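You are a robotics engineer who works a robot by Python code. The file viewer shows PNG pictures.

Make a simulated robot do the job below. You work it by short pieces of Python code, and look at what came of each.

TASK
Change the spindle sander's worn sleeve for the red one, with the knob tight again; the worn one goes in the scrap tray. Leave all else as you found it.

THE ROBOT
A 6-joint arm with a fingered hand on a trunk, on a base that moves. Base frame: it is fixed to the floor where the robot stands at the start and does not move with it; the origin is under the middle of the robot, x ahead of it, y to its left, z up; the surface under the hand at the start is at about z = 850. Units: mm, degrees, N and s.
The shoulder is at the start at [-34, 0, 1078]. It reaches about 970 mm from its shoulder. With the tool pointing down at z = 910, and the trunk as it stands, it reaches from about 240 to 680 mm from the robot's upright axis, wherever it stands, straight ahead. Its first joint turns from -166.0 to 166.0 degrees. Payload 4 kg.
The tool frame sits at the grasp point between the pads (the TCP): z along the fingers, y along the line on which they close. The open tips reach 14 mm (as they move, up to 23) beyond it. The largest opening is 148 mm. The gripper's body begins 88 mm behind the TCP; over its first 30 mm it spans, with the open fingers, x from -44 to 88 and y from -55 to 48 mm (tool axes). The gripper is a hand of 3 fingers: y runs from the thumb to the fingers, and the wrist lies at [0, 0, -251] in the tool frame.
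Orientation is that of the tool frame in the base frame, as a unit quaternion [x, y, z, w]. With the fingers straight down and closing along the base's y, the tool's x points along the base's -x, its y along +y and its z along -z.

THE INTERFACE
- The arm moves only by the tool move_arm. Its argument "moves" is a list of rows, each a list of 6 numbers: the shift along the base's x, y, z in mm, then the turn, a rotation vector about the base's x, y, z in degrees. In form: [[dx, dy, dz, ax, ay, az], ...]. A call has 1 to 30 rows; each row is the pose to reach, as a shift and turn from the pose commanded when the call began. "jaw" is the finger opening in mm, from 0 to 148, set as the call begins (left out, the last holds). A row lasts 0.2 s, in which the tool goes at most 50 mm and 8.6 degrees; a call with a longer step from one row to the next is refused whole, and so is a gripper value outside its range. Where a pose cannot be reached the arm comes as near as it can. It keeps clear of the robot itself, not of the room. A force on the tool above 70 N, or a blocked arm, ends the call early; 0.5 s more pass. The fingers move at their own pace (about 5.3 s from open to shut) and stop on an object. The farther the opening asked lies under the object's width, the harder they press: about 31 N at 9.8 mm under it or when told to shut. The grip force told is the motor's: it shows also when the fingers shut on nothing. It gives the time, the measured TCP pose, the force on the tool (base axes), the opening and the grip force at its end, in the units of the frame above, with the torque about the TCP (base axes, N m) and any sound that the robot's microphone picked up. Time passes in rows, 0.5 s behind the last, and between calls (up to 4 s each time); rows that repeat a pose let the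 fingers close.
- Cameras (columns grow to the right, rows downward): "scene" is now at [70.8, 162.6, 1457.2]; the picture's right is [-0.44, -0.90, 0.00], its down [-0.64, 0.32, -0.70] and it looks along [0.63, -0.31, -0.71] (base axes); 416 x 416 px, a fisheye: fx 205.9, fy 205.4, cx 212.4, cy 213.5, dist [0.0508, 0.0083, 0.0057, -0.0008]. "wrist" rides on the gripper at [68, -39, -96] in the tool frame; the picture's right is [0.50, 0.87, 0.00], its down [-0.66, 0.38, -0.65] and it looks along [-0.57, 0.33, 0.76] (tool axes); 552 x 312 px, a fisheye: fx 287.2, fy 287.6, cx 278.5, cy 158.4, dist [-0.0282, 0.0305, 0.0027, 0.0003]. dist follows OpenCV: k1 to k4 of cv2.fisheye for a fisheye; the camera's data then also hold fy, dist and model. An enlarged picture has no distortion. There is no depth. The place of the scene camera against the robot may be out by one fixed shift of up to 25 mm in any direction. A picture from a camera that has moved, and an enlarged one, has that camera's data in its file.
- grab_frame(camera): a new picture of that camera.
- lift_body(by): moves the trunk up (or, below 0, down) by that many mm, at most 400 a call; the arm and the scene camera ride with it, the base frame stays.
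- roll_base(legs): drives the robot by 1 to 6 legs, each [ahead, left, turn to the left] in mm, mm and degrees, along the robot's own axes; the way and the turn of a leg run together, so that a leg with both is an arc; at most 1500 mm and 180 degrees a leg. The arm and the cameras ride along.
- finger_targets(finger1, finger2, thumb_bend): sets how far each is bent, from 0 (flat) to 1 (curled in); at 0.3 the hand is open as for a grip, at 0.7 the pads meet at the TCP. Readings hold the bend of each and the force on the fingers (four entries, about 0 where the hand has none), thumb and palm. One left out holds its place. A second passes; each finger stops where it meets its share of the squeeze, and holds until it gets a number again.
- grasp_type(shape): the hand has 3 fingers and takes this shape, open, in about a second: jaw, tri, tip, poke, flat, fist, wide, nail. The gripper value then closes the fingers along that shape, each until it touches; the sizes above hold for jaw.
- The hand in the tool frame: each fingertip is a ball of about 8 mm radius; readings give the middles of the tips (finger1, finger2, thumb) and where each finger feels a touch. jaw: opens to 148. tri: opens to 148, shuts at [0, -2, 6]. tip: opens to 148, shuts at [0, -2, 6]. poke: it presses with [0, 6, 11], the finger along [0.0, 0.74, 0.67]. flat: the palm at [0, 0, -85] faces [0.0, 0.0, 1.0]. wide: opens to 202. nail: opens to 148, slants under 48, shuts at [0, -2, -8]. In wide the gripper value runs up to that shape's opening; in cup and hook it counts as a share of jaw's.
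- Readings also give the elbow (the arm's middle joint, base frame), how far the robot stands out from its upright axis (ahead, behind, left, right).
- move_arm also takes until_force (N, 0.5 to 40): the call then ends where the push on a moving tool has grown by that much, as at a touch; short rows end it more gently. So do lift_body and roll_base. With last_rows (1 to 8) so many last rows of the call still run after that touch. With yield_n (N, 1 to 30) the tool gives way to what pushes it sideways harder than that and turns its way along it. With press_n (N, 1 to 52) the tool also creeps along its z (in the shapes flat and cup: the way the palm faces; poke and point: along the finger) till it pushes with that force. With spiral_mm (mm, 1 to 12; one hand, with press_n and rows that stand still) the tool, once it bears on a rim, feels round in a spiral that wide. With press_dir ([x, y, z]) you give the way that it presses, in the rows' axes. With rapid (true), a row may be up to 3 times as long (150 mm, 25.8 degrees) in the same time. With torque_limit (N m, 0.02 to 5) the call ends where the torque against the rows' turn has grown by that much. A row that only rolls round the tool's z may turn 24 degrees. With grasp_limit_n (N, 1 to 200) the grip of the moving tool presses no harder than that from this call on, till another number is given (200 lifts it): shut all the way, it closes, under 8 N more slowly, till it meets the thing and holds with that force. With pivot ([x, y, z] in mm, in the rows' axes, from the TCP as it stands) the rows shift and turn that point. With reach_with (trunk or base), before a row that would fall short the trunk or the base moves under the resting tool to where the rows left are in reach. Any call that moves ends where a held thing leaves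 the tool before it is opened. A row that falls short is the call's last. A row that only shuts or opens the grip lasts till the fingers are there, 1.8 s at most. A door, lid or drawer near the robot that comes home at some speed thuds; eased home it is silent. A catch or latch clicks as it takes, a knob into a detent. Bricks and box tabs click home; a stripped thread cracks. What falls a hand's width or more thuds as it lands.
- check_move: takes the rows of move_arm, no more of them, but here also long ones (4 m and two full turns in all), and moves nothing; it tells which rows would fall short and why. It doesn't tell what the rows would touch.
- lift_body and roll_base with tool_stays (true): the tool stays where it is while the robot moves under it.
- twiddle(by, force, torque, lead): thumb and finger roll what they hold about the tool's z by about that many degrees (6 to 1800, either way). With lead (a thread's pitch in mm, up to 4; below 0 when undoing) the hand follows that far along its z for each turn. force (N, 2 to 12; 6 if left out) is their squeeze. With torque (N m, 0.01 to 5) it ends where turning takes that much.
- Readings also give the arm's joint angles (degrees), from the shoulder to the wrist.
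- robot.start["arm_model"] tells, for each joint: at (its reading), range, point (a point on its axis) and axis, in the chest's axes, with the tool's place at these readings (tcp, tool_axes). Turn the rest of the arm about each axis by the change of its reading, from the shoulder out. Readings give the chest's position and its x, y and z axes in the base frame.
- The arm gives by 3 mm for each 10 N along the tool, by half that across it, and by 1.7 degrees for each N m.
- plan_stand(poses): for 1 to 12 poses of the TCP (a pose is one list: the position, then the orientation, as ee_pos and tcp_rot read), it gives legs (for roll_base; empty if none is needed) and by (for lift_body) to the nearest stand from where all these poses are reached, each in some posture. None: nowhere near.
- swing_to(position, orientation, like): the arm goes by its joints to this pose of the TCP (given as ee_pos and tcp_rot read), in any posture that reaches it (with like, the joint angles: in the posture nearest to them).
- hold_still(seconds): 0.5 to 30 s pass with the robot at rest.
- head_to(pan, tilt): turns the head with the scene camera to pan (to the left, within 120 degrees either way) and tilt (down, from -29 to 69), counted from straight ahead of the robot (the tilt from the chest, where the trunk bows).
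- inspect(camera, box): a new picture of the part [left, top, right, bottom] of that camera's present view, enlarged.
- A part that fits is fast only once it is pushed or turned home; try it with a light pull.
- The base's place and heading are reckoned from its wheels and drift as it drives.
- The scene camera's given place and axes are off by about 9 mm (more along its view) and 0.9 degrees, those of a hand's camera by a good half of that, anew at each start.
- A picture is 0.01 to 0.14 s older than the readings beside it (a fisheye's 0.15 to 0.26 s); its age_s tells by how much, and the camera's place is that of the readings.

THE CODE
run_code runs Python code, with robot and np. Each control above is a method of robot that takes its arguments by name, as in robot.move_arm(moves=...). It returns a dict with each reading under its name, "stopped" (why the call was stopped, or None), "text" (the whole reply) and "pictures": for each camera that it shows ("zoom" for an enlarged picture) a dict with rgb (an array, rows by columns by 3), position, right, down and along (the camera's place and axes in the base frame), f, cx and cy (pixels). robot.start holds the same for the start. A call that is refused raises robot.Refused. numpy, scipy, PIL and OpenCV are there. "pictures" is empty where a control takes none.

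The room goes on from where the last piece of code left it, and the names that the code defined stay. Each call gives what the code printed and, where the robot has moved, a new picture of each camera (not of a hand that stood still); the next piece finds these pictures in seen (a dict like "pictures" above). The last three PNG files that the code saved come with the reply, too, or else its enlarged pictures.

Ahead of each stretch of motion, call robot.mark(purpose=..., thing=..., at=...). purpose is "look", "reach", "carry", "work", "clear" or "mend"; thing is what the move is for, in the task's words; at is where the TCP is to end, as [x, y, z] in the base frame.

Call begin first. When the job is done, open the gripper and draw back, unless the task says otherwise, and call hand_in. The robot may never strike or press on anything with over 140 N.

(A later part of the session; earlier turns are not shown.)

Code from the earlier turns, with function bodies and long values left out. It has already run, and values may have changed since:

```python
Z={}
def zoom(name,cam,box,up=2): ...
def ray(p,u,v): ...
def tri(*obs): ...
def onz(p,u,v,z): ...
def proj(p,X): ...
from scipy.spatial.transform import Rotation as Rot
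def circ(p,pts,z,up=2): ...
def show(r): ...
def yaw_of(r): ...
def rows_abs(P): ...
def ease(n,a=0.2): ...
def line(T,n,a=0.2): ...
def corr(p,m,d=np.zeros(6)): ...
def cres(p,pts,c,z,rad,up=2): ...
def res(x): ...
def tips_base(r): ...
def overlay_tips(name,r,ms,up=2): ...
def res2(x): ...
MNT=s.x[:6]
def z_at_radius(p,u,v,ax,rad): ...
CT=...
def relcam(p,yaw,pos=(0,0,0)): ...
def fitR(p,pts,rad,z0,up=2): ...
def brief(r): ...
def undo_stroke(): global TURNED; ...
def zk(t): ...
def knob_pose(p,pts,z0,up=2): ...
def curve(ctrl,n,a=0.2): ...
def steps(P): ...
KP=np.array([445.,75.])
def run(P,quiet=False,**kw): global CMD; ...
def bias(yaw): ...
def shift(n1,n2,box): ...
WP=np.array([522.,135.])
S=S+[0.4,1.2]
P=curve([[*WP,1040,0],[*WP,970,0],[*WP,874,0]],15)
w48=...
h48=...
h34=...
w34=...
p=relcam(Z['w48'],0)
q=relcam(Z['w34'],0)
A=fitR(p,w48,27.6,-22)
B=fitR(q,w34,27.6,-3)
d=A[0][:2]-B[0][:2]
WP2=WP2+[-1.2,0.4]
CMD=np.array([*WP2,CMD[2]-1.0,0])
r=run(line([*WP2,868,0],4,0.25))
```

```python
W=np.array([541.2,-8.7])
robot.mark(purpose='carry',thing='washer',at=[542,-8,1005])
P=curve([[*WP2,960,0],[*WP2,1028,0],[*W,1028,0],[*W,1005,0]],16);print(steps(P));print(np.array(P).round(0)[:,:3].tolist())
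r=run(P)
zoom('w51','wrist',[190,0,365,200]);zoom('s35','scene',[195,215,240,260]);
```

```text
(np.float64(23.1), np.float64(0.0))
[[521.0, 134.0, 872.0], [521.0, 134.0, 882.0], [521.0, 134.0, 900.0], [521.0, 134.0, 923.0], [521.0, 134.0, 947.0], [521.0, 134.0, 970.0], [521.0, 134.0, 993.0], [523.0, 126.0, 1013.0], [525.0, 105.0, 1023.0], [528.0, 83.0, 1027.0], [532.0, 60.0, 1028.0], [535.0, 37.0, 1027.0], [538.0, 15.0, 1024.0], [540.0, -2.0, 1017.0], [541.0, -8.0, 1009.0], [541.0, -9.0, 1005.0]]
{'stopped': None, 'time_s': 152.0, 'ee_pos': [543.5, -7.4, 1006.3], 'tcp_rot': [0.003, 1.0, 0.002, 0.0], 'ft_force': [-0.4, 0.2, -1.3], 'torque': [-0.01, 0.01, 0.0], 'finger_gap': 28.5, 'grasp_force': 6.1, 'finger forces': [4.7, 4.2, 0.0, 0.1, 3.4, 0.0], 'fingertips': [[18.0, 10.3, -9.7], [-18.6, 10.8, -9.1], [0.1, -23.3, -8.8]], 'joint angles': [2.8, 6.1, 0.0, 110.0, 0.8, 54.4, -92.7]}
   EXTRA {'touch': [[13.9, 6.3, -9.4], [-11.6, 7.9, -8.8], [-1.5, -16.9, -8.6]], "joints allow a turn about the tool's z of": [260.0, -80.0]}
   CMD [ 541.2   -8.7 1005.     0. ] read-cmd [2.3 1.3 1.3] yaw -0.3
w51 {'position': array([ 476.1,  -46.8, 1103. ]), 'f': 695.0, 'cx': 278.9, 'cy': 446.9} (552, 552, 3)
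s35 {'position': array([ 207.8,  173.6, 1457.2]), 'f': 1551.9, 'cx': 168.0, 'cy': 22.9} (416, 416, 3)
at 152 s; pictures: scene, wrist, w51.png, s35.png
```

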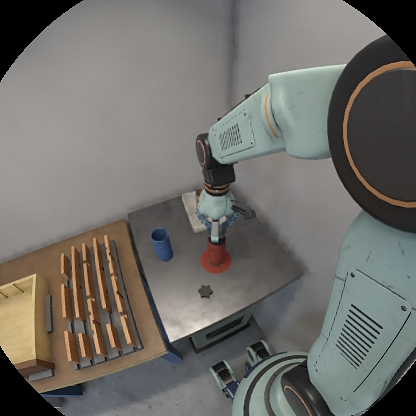

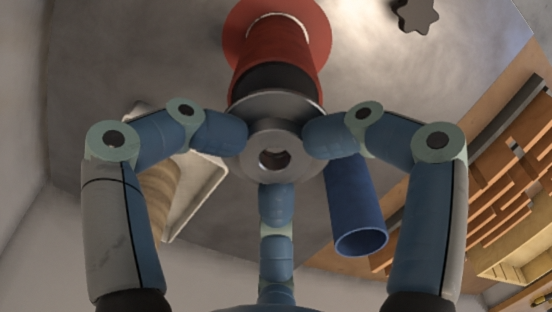

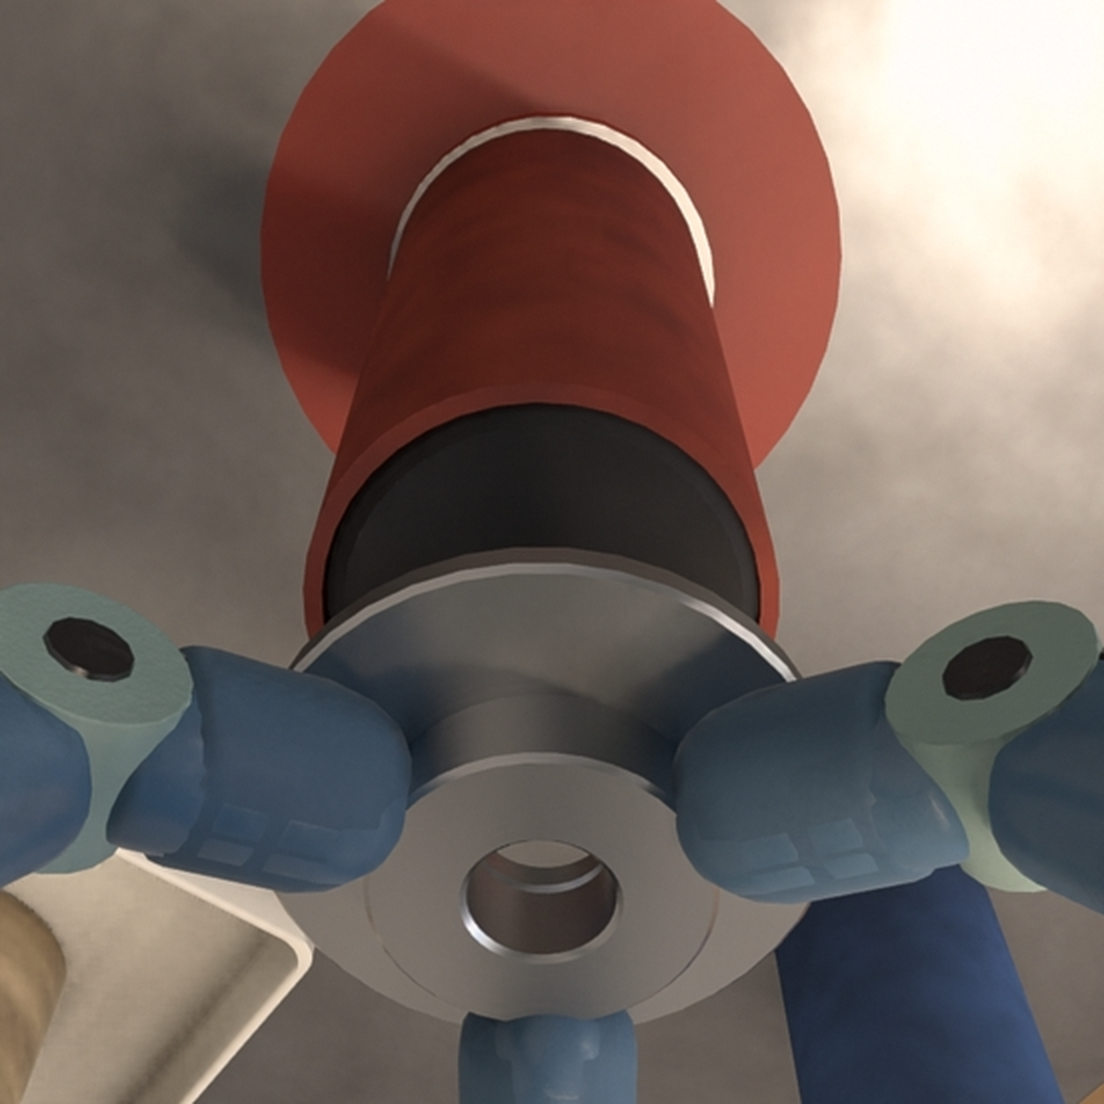

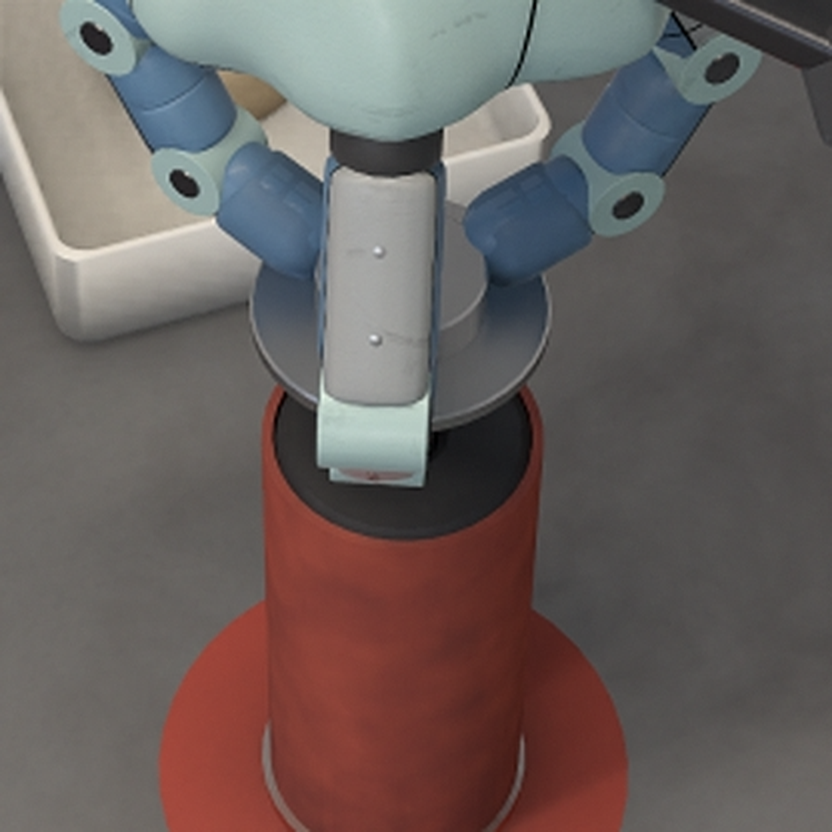

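```python
p=relcam(Z['w51'],0)
sl=fitR(p,[(308,635),(304,595),(325,510),(380,437),(460,393),(545,382),(630,397),(710,447),(762,520),(779,595),(775,640)],27.3,-42)
fl=fitR(p,[(388,275),(402,213),(440,160),(495,126),(552,116),(615,129),(668,168),(702,222),(714,290)],28.9,-158)
wa=fitR(p,[(297,670),(350,620),(440,577),(545,563),(650,579),(740,625),(793,680),(808,905),(760,965),(690,1005),(400,1002),(330,962),(279,895)],27.6,-3)
print(sl,fl,wa)
d=(sl[0][:2]*0.6+fl[0][:2]*0.4)-wa[0][:2];print(d)
```

```text
(array([  0.75,  -1.14, -43.04]), np.float64(0.21)) (array([   0.22,   -1.22, -156.24]), np.float64(0.11)) (array([ 1.02, -0.1 , -3.84]), np.float64(0.33))
[-0.482 -1.072]
at 152 s; pictures: none, as the robot has not moved
```

```python
W=W+[-0.7,-0.9]
robot.mark(purpose='carry',thing='washer',at=[542,-8.5,972])
r=run([[*W,z,0] for z in (1003,999,995,991,987,984,981,978,976,974.5,973,972,971,970,969,968,967)],until_force=3)
zoom('w52','wrist',[190,70,365,245]);zoom('s36','scene',[195,215,240,260]);
```

```text
{'stopped': "stopped in row 9: the force on the tool changed by as much as was asked; the commanded pose now lies on the row's line, as far along as the tool got", 'time_s': 154.2, 'ee_pos': [540.6, -9.6, 981.8], 'tcp_rot': [0.003, 1.0, 0.001, 0.0], 'ft_force': [1.0, 0.3, -0.5], 'torque': [0.01, 0.01, 0.01], 'finger_gap': 28.2, 'grasp_force': 6.1, 'finger forces': [5.5, 5.1, 0.0, 0.1, 3.3, 0.0], 'fingertips': [[18.0, 10.3, -9.7], [-18.0, 10.7, -8.1], [0.1, -23.3, -8.8]], 'joint angles': [3.1, 7.9, 0.0, 112.1, 0.9, 50.5, -93.1]}
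   EXTRA {'touch': [[12.5, 7.7, -8.2], [-12.8, 7.5, -8.2], [-1.2, -17.1, -8.7]], "joints allow a turn about the tool's z of": [260.0, -80.0], 'stopped in row 9': "the force on the tool changed by as much as was asked; the commanded pose now lies on the row's line, as far along as the tool got"}
   CMD [540.5  -9.6 981.8   0. ] read-cmd [0.1 0.  0. ] yaw -0.3
w52 {'position': array([ 473.5,  -48. , 1077.1]), 'f': 844.4, 'cx': 279.0, 'cy': 278.8} (552, 552, 3)
s36 {'position': array([ 207.7,  173.7, 1457.2]), 'f': 1551.9, 'cx': 168.0, 'cy': 22.9} (416, 416, 3)
at 154 s; pictures: scene, wrist, w52.png, s36.png
```

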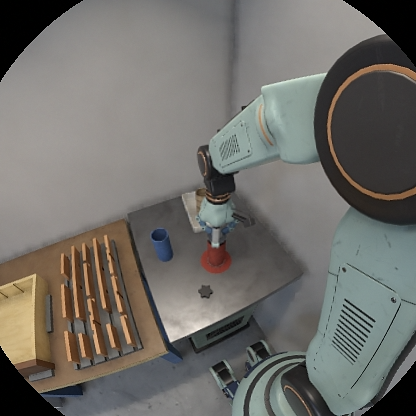

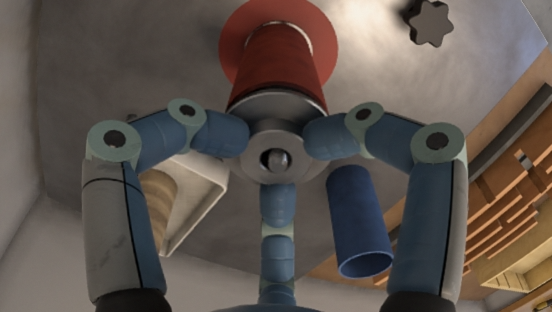

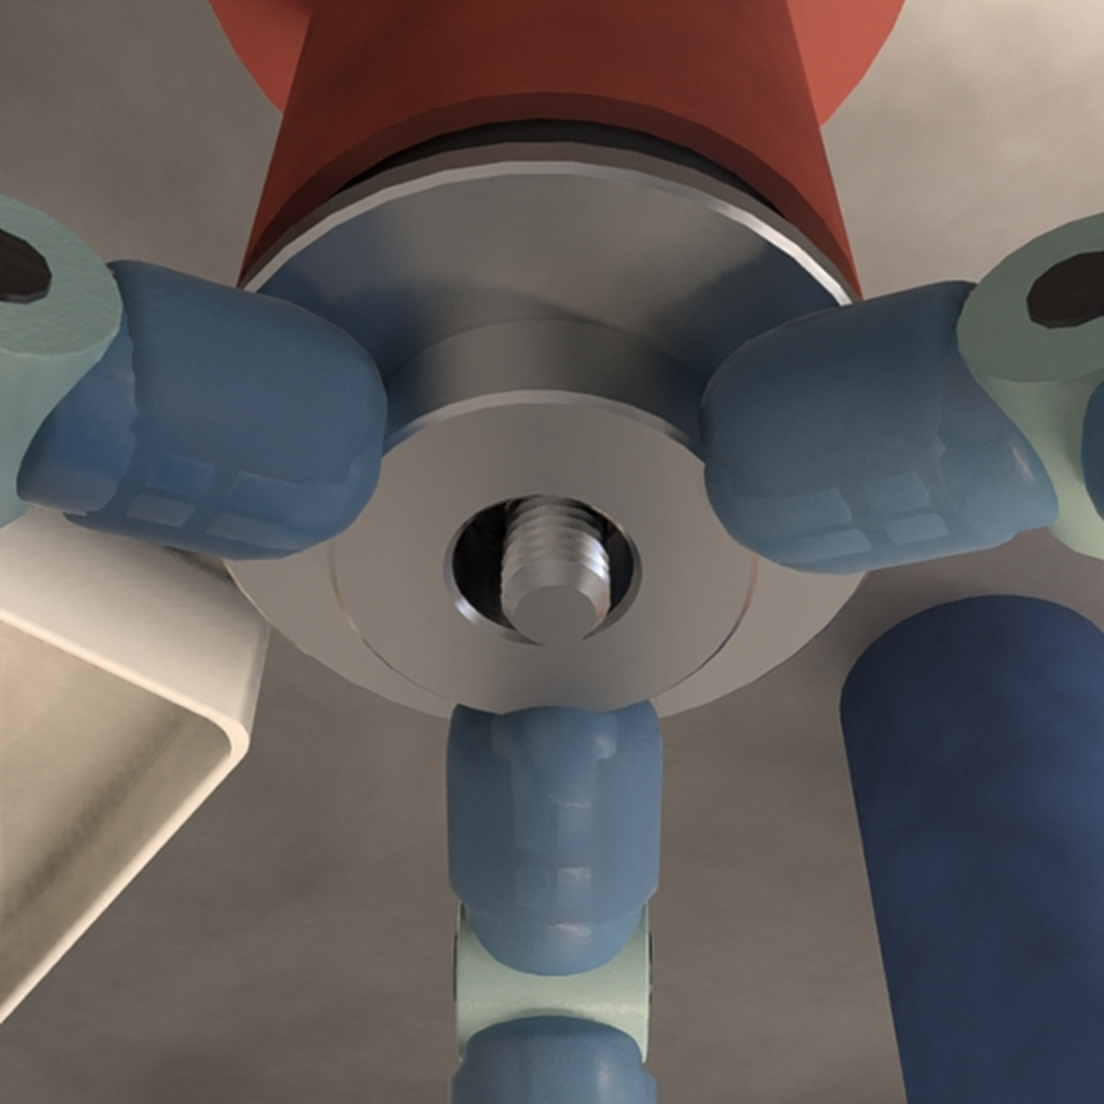

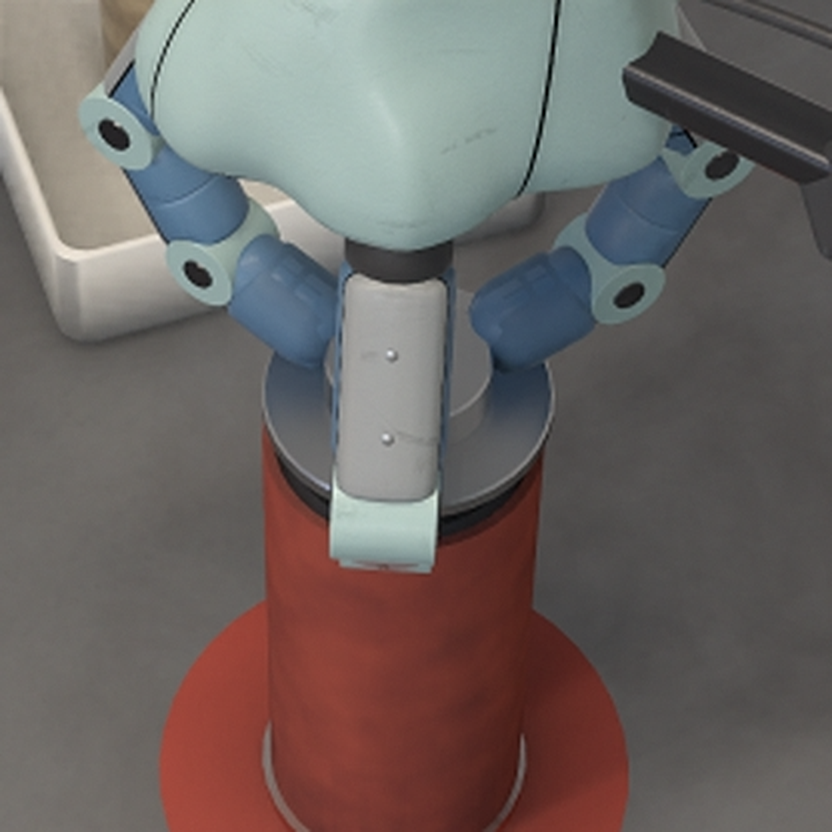

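```python
W=W+[0.3,1.2]
r=run([[*W,z,0] for z in (981.6,980.5,979,977.5,976,974.5,973,972,971,970,969,968,967)],until_force=4)
zoom('w53','wrist',[190,70,365,245]);zoom('s37','scene',[195,215,240,260]);
```

```text
{'stopped': "stopped in row 12: the force on the tool changed by as much as was asked; the commanded pose now lies on the row's line, as far along as the tool got", 'time_s': 157.2, 'ee_pos': [541.0, -9.5, 972.7], 'tcp_rot': [0.003, 1.0, 0.001, 0.0], 'ft_force': [0.8, -1.3, 0.6], 'torque': [0.01, -0.04, -0.02], 'finger_gap': 28.2, 'grasp_force': 5.9, 'finger forces': [5.0, 5.5, 0.0, 0.0, 4.0, 0.0], 'fingertips': [[18.0, 10.3, -9.7], [-17.5, 10.8, -8.3], [-0.6, -21.4, -9.1]], 'joint angles': [2.9, 8.7, 0.0, 112.8, 0.8, 48.9, -92.8]}
   EXTRA {'touch': [[14.1, 8.1, -8.0], [-13.7, 8.0, -8.5], [-1.0, -17.2, -8.9]], "joints allow a turn about the tool's z of": [260.0, -80.0], 'stopped in row 12': "the force on the tool changed by as much as was asked; the commanded pose now lies on the row's line, as far along as the tool got"}
   CMD [540.8  -8.4 972.7   0. ] read-cmd [ 0.2 -1.1  0. ] yaw -0.3
w53 {'position': array([ 474.5,  -47.7, 1067.7]), 'f': 844.4, 'cx': 279.0, 'cy': 278.8} (552, 552, 3)
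s37 {'position': array([ 207.6,  173.5, 1457.2]), 'f': 1551.9, 'cx': 168.0, 'cy': 22.9} (416, 416, 3)
at 157 s; pictures: scene, wrist, w53.png, s37.png
```

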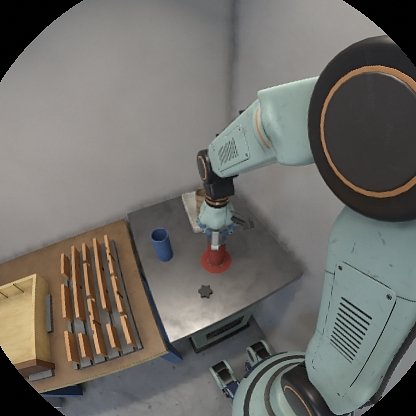

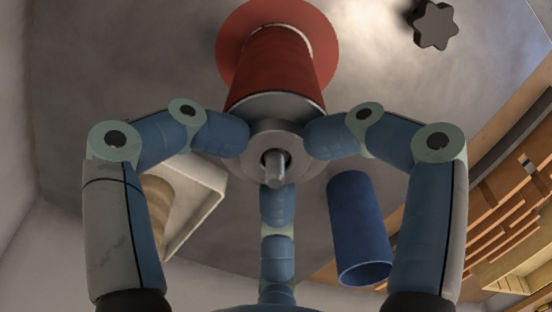

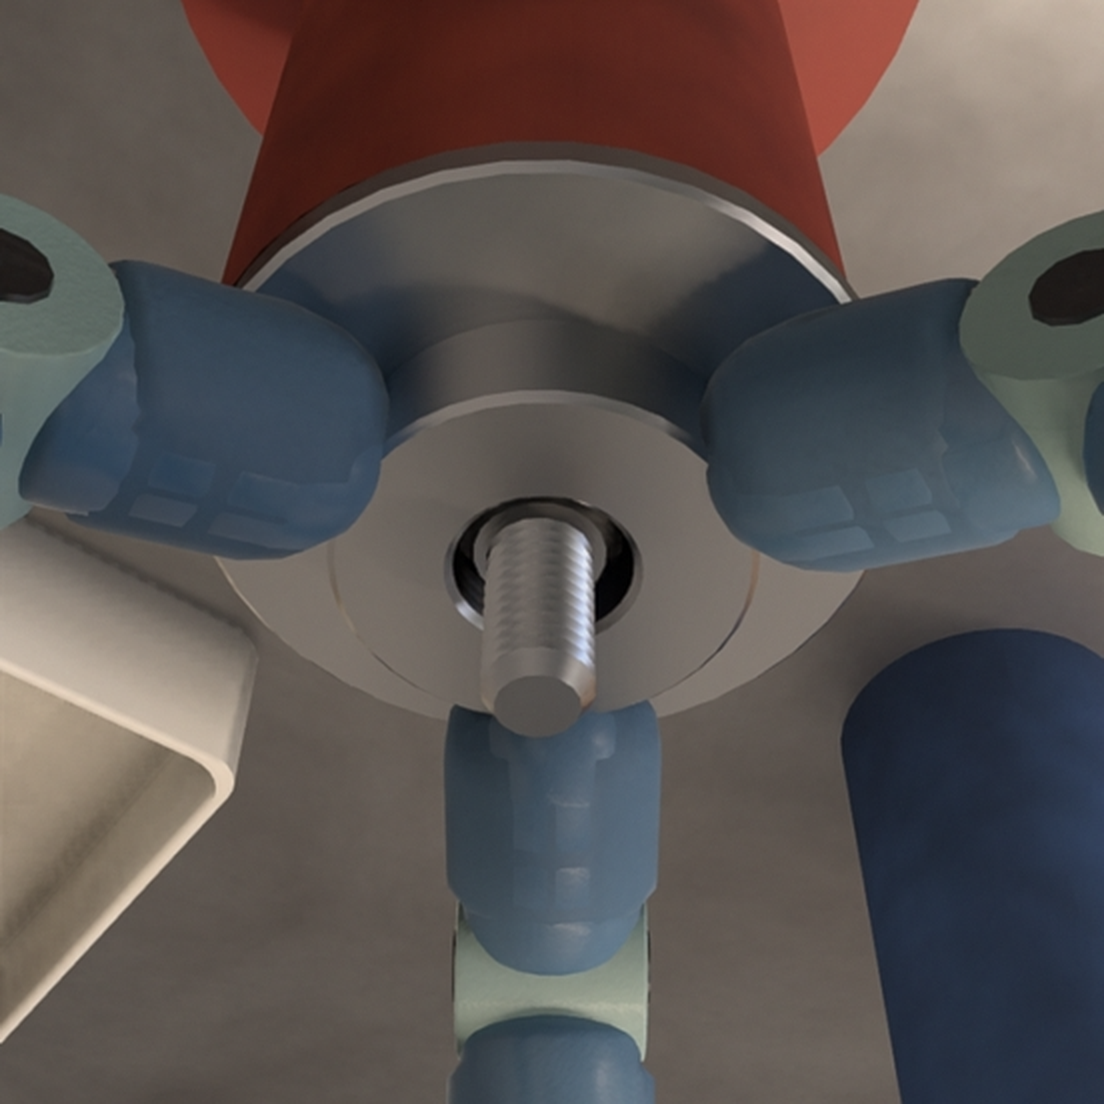

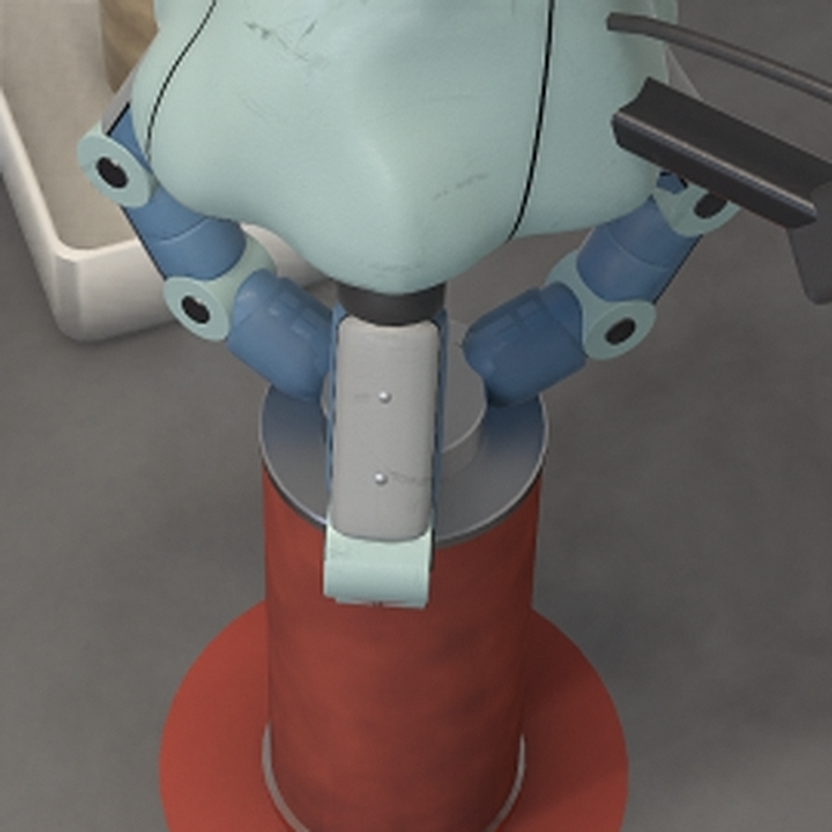

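```python
robot.mark(purpose='clear',thing='washer',at=[541,-8,1030])
r=run([CMD.copy()],jaw=42,quiet=True);brief(r);assert r['finger_gap']>37
r=run(line([535,-3,1030,0],4,0.3),quiet=True);brief(r)
robot.mark(purpose='reach',thing='knob',at=[445,75,900])
r=robot.grasp_type(shape='jaw');brief(r)
P=curve([[*KP,1040,0],[*KP,980,0],[*KP,900,0]],14);print(steps(P))
r=run(P,jaw=50)
zoom('w54','wrist',[200,40,355,195]);
```

```text
None 158.7 pos [540.9, -9.7, 972.8] F [0.0, -0.17, 1.65] T [-0.02, -0.01, 0.02] gap 38.6 [0.0, 0.0, 0.0, 0.0, 1.5, 0.1] CMD [540.8  -8.4 972.7   0. ] {}
None 159.9 pos [536.3, -4.0, 1030.7] F [0.0, -0.6, -0.1] T [-0.02, 0.02, -0.02] gap 41.3 [0.0, 0.1, 0.0, 0.0, 0.0, 0.0] CMD [ 535.   -3. 1030.    0.] {}
None 160.8 pos [536.0, -3.8, 1030.6] F [0.0, -0.3, 0.4] T [0.03, -0.02, -0.02] gap 139.6 [0.0, 0.1, 0.0, 0.0, 0.1, 0.1] CMD [ 535.   -3. 1030.    0.] {}
(np.float64(21.3), np.float64(0.0))
{'stopped': None, 'time_s': 164.0, 'ee_pos': [445.7, 74.5, 899.1], 'tcp_rot': [0.003, 1.0, 0.001, -0.001], 'ft_force': [0.2, -0.5, 1.0], 'torque': [0.0, -0.01, -0.01], 'finger_gap': 50.5, 'grasp_force': 0.0, 'finger forces': [0.0, 0.1, 0.1, 0.0, 0.0, 0.0], 'fingertips': [[27.1, 16.1, 5.9], [-27.7, 16.4, 5.9], [-0.5, -33.0, 5.9]], 'joint angles': [-10.9, 6.5, 0.0, 133.2, -3.2, 31.0, -76.0]}
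   EXTRA {"joints allow a turn about the tool's z of": [250.0, -90.0]}
   CMD [445.  75. 900.   0.] read-cmd [ 0.7 -0.5 -0.9] yaw -0.3
w54 {'position': array([379.2,  35.9, 995.5]), 'f': 932.4, 'cx': 279.6, 'cy': 424.9} (552, 552, 3)
at 164 s; pictures: scene, wrist, w54.png
```

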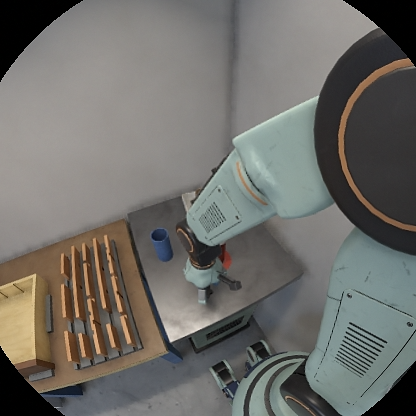

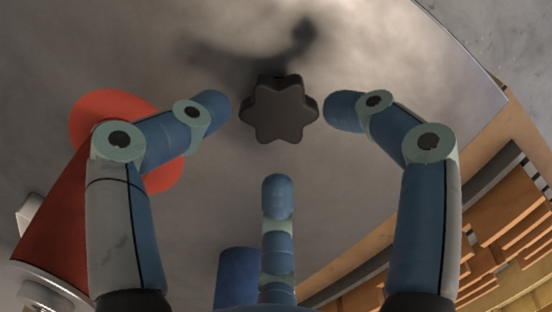

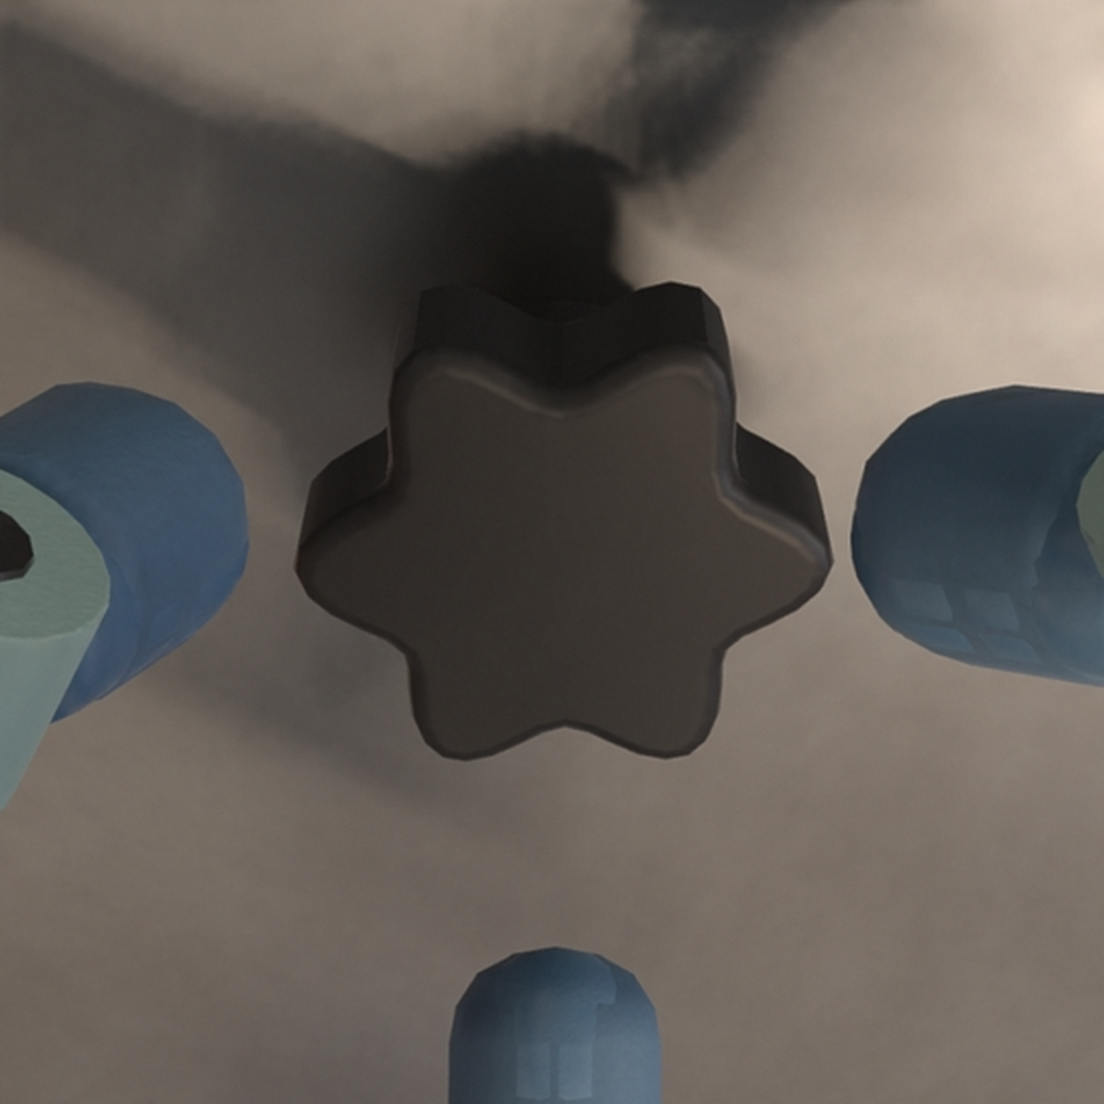

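```python
k54=[(415,350),(708,347),(832,564),(692,752),(440,754),(296,568)]
k23=[(385,436),(742,436),(884,672),(708,878),(416,877),(239,670)]
A=fitR(relcam(Z['w54'],0),k54,21.6,-26);B=fitR(relcam(Z['w23'],0),k23,21.6,2);print(A,B,knob_pose(relcam(Z['w54'],0),k54,-26))
d=A[0][:2]-B[0][:2];print(d,A[0][2]-B[0][2]);assert np.linalg.norm(d)<3
KP2=CMD[:2]+d*0.8;z=CMD[2]+(A[0][2]-B[0][2])+1.3;print(z);z=float(np.clip(z,872,874))
robot.mark(purpose='reach',thing='knob',at=[*map(float,KP2),z])
r=run(line([*KP2,z,0.4],4,0.3),jaw=42,quiet=True);brief(r)
zoom('w55','wrist',[200,60,355,215]);
```

```text
(array([ -0.54,   0.76, -28.6 ]), np.float64(0.12)) (array([0.43, 1.23, 2.18]), np.float64(0.23)) (array([ -0.5,   0.8, -28.9,   0.2,  -0.3,   0.7]), np.float64(1.7))
[-0.97 -0.47] -30.78
870.52
None 165.3 pos [444.6, 74.4, 872.1] F [0.3, -1.0, -0.5] T [0.02, 0.01, -0.04] gap 41.8 [0.0, 0.0, 0.1, 0.1, 0.1, 0.1] CMD [444.2  74.6 872.    0.4] {}
w55 {'position': array([378.4,  34.8, 966.3]), 'f': 952.7, 'cx': 279.7, 'cy': 353.1} (552, 552, 3)
at 165 s; pictures: scene, wrist, w55.png
```

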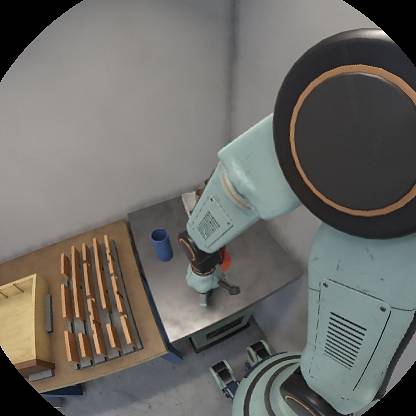

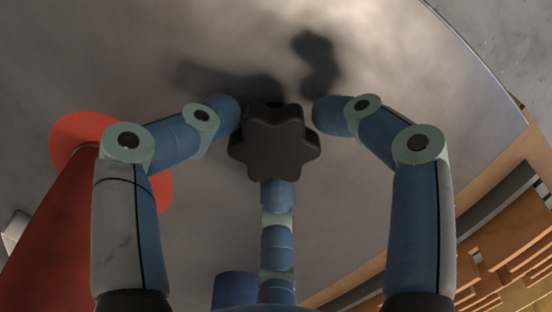

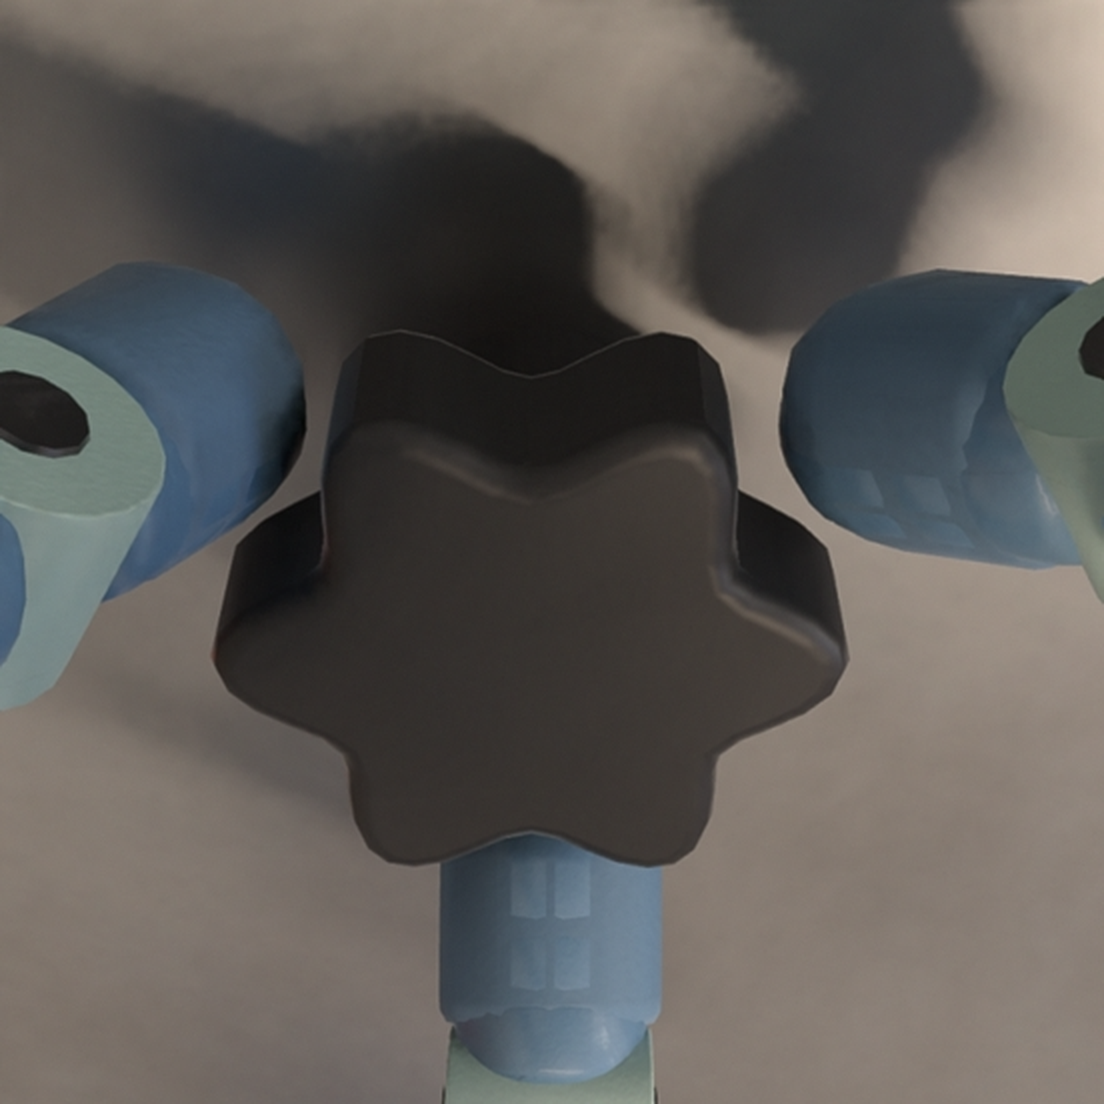

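```python
KP2=KP2+[0.6,-0.6]
r=run([[*KP2,872,0.4]]*4,jaw=0,grasp_limit_n=8)
robot.mark(purpose='carry',thing='knob',at=[*map(float,KP2),888])
r=run(line([*KP2,888,0.4],4,0.25))
zoom('w56','wrist',[200,60,355,215]);
```

```text
{'stopped': None, 'time_s': 166.9, 'ee_pos': [446.0, 74.5, 872.2], 'tcp_rot': [-0.001, 1.0, 0.0, 0.0], 'ft_force': [-0.2, 0.1, 0.0], 'torque': [0.01, 0.01, 0.0], 'finger_gap': 33.7, 'grasp_force': 8.7, 'finger forces': [6.3, 6.3, 0.0, 0.0, 6.8, 0.0], 'fingertips': [[21.8, 13.2, 6.2], [-22.1, 13.0, 6.4], [0.2, -22.9, 5.5]], 'joint angles': [-10.7, 10.6, 0.0, 134.1, -3.7, 25.9, -76.1]}
   EXTRA {'mean force': [-0.12, 0.18, 0.36], 'touch': [[17.4, 9.8, 5.4], [-16.9, 10.1, 4.6], [0.4, -17.8, 5.8]], "joints allow a turn about the tool's z of": [250.0, -90.0]}
   CMD [444.8  74.  872.    0.4] read-cmd [1.2 0.5 0.2] yaw 0.1
{'stopped': None, 'time_s': 168.0, 'ee_pos': [447.6, 75.3, 888.2], 'tcp_rot': [-0.002, 1.0, 0.002, 0.001], 'ft_force': [-0.5, 0.3, -0.3], 'torque': [-0.01, 0.01, 0.02], 'finger_gap': 33.4, 'grasp_force': 7.8, 'finger forces': [6.7, 6.7, 0.0, 0.0, 7.2, 0.0], 'fingertips': [[21.8, 13.2, 6.2], [-22.1, 13.0, 6.4], [0.2, -22.9, 5.5]], 'joint angles': [-10.8, 8.2, 0.0, 133.5, -3.4, 28.8, -76.4]}
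   EXTRA {'touch': [[16.7, 9.7, 5.3], [-16.6, 9.7, 6.2], [-0.2, -17.9, 6.0]], "joints allow a turn about the tool's z of": [250.0, -90.0]}
   CMD [444.8  74.  888.    0.4] read-cmd [2.8 1.3 0.2] yaw 0.2
w56 {'position': array([379.1,  35.8, 982.4]), 'f': 952.7, 'cx': 279.7, 'cy': 353.1} (552, 552, 3)
at 168 s; pictures: scene, wrist, w56.png
```

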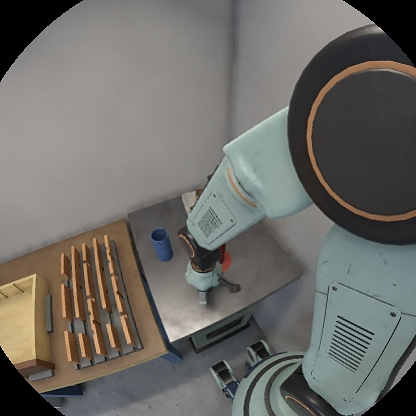

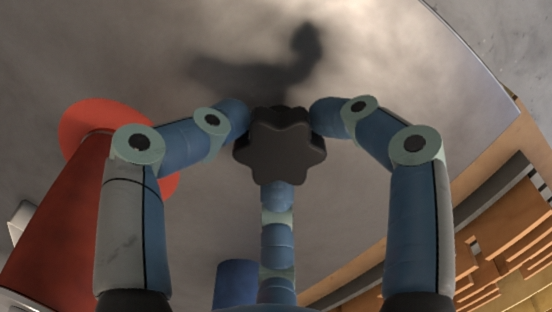

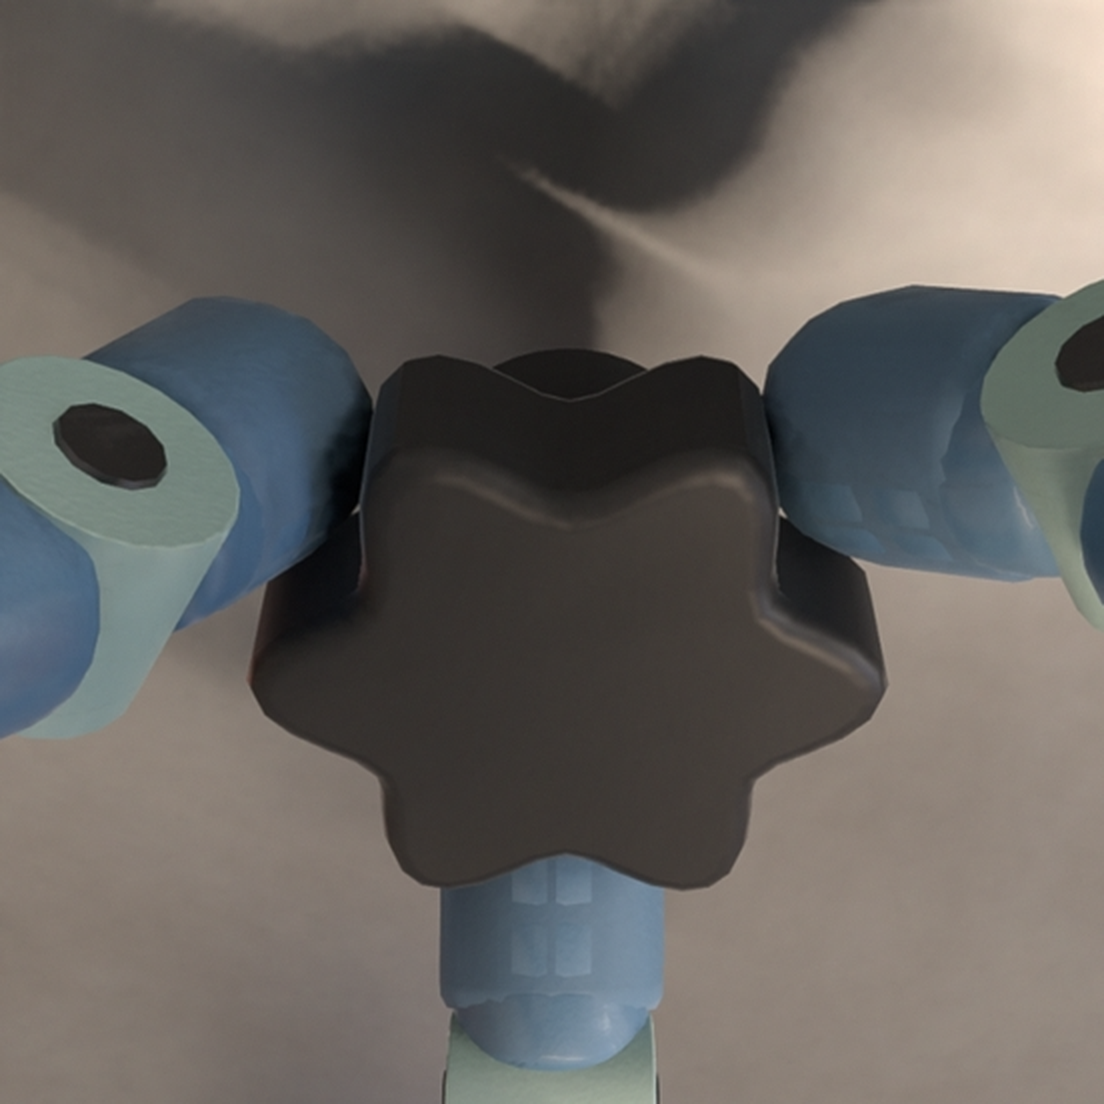

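```python
K=np.array([540.3,-10.3])
robot.mark(purpose='carry',thing='knob',at=[541.5,-9.5,1042])
P=curve([[*KP2,990,12],[*KP2,1056,25],[*K,1058,56],[*K,1042,60]],14);print(steps(P));print(np.array(P).round(0).tolist())
r=run(P)
zoom('w57','wrist',[200,30,355,195]);zoom('s38','scene',[195,215,240,260]);
```

```text
(np.float64(29.3), np.float64(6.6))
[[445.0, 74.0, 893.0, 1.0], [445.0, 74.0, 909.0, 3.0], [445.0, 74.0, 935.0, 6.0], [445.0, 74.0, 965.0, 10.0], [445.0, 74.0, 993.0, 14.0], [445.0, 74.0, 1021.0, 18.0], [451.0, 69.0, 1042.0, 24.0], [465.0, 56.0, 1053.0, 31.0], [483.0, 41.0, 1056.0, 37.0], [501.0, 25.0, 1057.0, 43.0], [518.0, 9.0, 1056.0, 49.0], [533.0, -4.0, 1052.0, 55.0], [540.0, -10.0, 1046.0, 59.0], [540.0, -10.0, 1042.0, 60.0]]
{'stopped': None, 'time_s': 171.3, 'ee_pos': [540.9, -9.0, 1040.5], 'tcp_rot': [-0.499, 0.867, 0.004, 0.001], 'ft_force': [0.8, 0.3, -0.8], 'torque': [0.01, -0.01, -0.02], 'finger_gap': 33.0, 'grasp_force': 7.9, 'finger forces': [6.5, 6.6, 0.0, 0.0, 7.1, 0.0], 'fingertips': [[21.8, 13.2, 6.2], [-22.1, 13.0, 6.4], [0.2, -22.9, 5.5]], 'joint angles': [3.2, 3.5, 0.0, 107.4, 1.1, 59.8, -153.3]}
   EXTRA {'touch': [[17.2, 11.0, 6.0], [-16.9, 9.8, 5.8], [0.0, -17.0, 5.7]], "joints allow a turn about the tool's z of": [320.0, -20.0]}
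   CMD [ 540.3  -10.3 1042.    60. ] read-cmd [ 0.6  1.3 -1.5] yaw 59.8
w57 {'position': array([ 540.7,  -88.3, 1136.4]), 'f': 880.2, 'cx': 279.4, 'cy': 436.0} (552, 552, 3)
s38 {'position': array([ 207.6,  173.6, 1457.2]), 'f': 1551.9, 'cx': 168.0, 'cy': 22.9} (416, 416, 3)
at 171 s; pictures: scene, wrist, w57.png, s38.png
```

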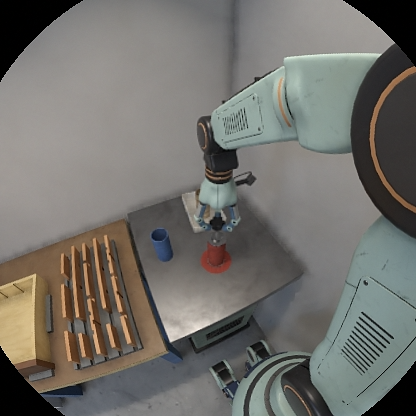

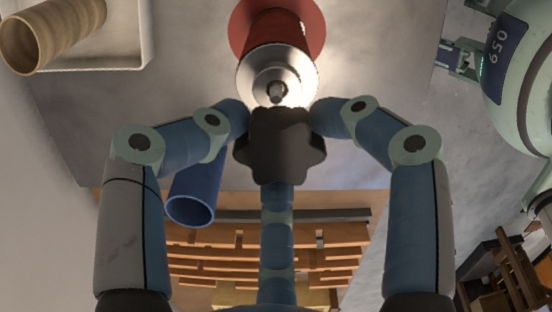

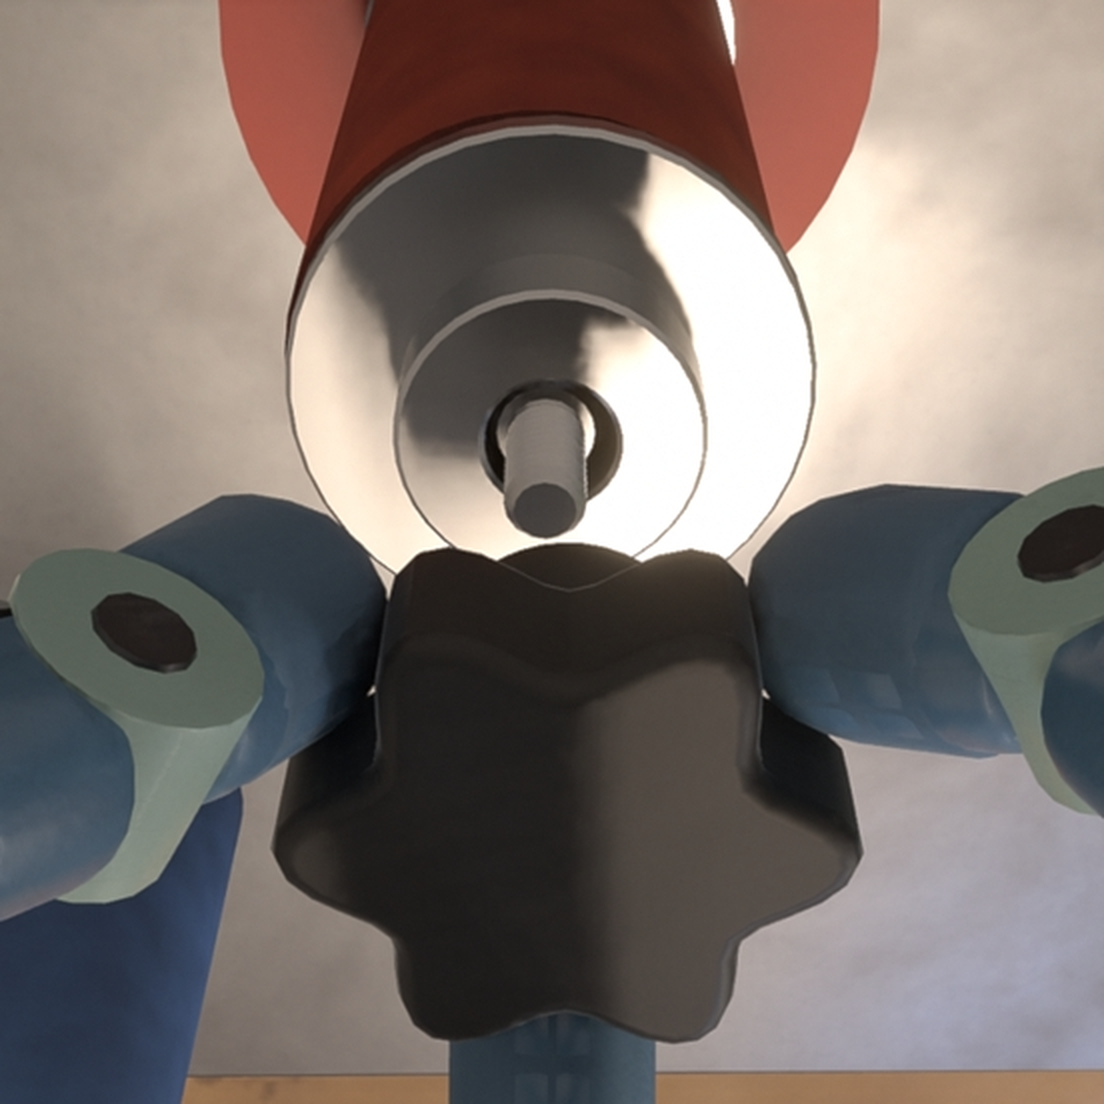

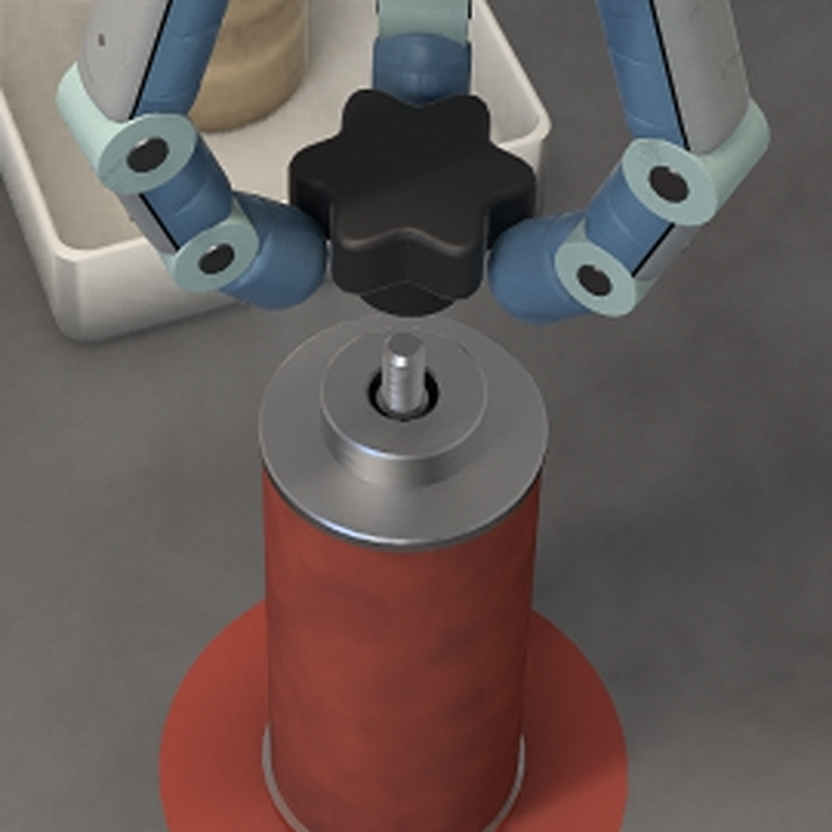

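```python
def realcam(p,r):
    M=Rot.from_quat(r['tcp_rot']).as_matrix();q=dict(p)
    for k in CT:q[k]=M@CT[k]
    return corr(q,MNT)
k57=[(405,638),(732,638),(862,850),(702,1038),(432,1036),(273,848)]
w57=[(395,572),(320,480),(286,370),(310,265),(400,170),(550,125),(700,168),(790,268),(816,370),(790,490),(730,560)]
for p in (relcam(Z['w57'],60),realcam(Z['w57'],r)):
    k=fitR(p,k57,21.6,1);w=fitR(p,w57,27.6,-70);print(k,w,knob_pose(p,k57,1))
    print(' stud',onz(p,545.5/2,508/2,w[0][2]+24),'hub foot',circ(p,[(497,561),(530,548),(569,543),(608,548),(640,561)],k[0][2]-27.3))
p=relcam(Z['w22'],60);print('ref',fitR(p,[(395,622),(730,622),(861,835),(698,1026),(428,1026),(265,835)],21.6,1),onz(p,553/2,465/2,-79+24))
```

```text
(array([-1.34,  2.64,  1.38]), np.float64(0.2)) (array([  0.21,   1.93, -72.84]), np.float64(0.56)) (array([-1.3,  2.8,  0.8,  0.6,  0.1,  0.1]), np.float64(4.7))
 stud [  0.7   1.8 -48.8] hub foot (array([-1.4,  3.4, 11.1]), 0.01)
(array([-1.34,  2.39,  1.74]), np.float64(0.27)) (array([  0.04,   2.4 , -72.59]), np.float64(0.59)) (array([-1.3,  2.8,  0.9,  1.1,  0.3, 60. ]), np.float64(4.7))
 stud [  0.6   2.  -48.6] hub foot (array([-1.4,  3.3, 11. ]), 0.01)
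ref (array([-0.96,  1.12,  1.63]), np.float64(0.12)) [  0.    0.5 -55. ]
at 171 s; pictures: none, as the robot has not moved
```

```python
K=K+[2.0,-0.5]
robot.mark(purpose='carry',thing='knob',at=[543,-9.5,1024])
r=run(line([*K,1024,60],4,0.3))
zoom('w58','wrist',[200,30,355,195]);zoom('s39','scene',[195,215,240,260]);
```

```text
{'stopped': None, 'time_s': 172.3, 'ee_pos': [543.0, -9.8, 1021.2], 'tcp_rot': [-0.498, 0.867, 0.004, 0.001], 'ft_force': [0.7, -1.2, -0.7], 'torque': [0.01, 0.03, 0.0], 'finger_gap': 33.0, 'grasp_force': 8.4, 'finger forces': [6.6, 6.5, 0.0, 0.0, 7.1, 0.0], 'fingertips': [[21.8, 13.2, 6.2], [-22.1, 13.0, 6.4], [0.2, -22.9, 5.5]], 'joint angles': [3.3, 5.1, 0.0, 108.6, 1.1, 57.0, -153.4]}
   EXTRA {'touch': [[17.2, 9.7, 6.0], [-16.9, 10.3, 4.3], [-0.4, -18.1, 6.8]], "joints allow a turn about the tool's z of": [320.0, -20.0]}
   CMD [ 542.3  -10.8 1024.    60. ] read-cmd [ 0.7  1.  -2.8] yaw 59.7
w58 {'position': array([ 543.4,  -87.8, 1118. ]), 'f': 880.2, 'cx': 279.4, 'cy': 436.0} (552, 552, 3)
s39 {'position': array([ 207.7,  173.6, 1457.2]), 'f': 1551.9, 'cx': 168.0, 'cy': 22.9} (416, 416, 3)
at 172 s; pictures: scene, wrist, w58.png, s39.png
```

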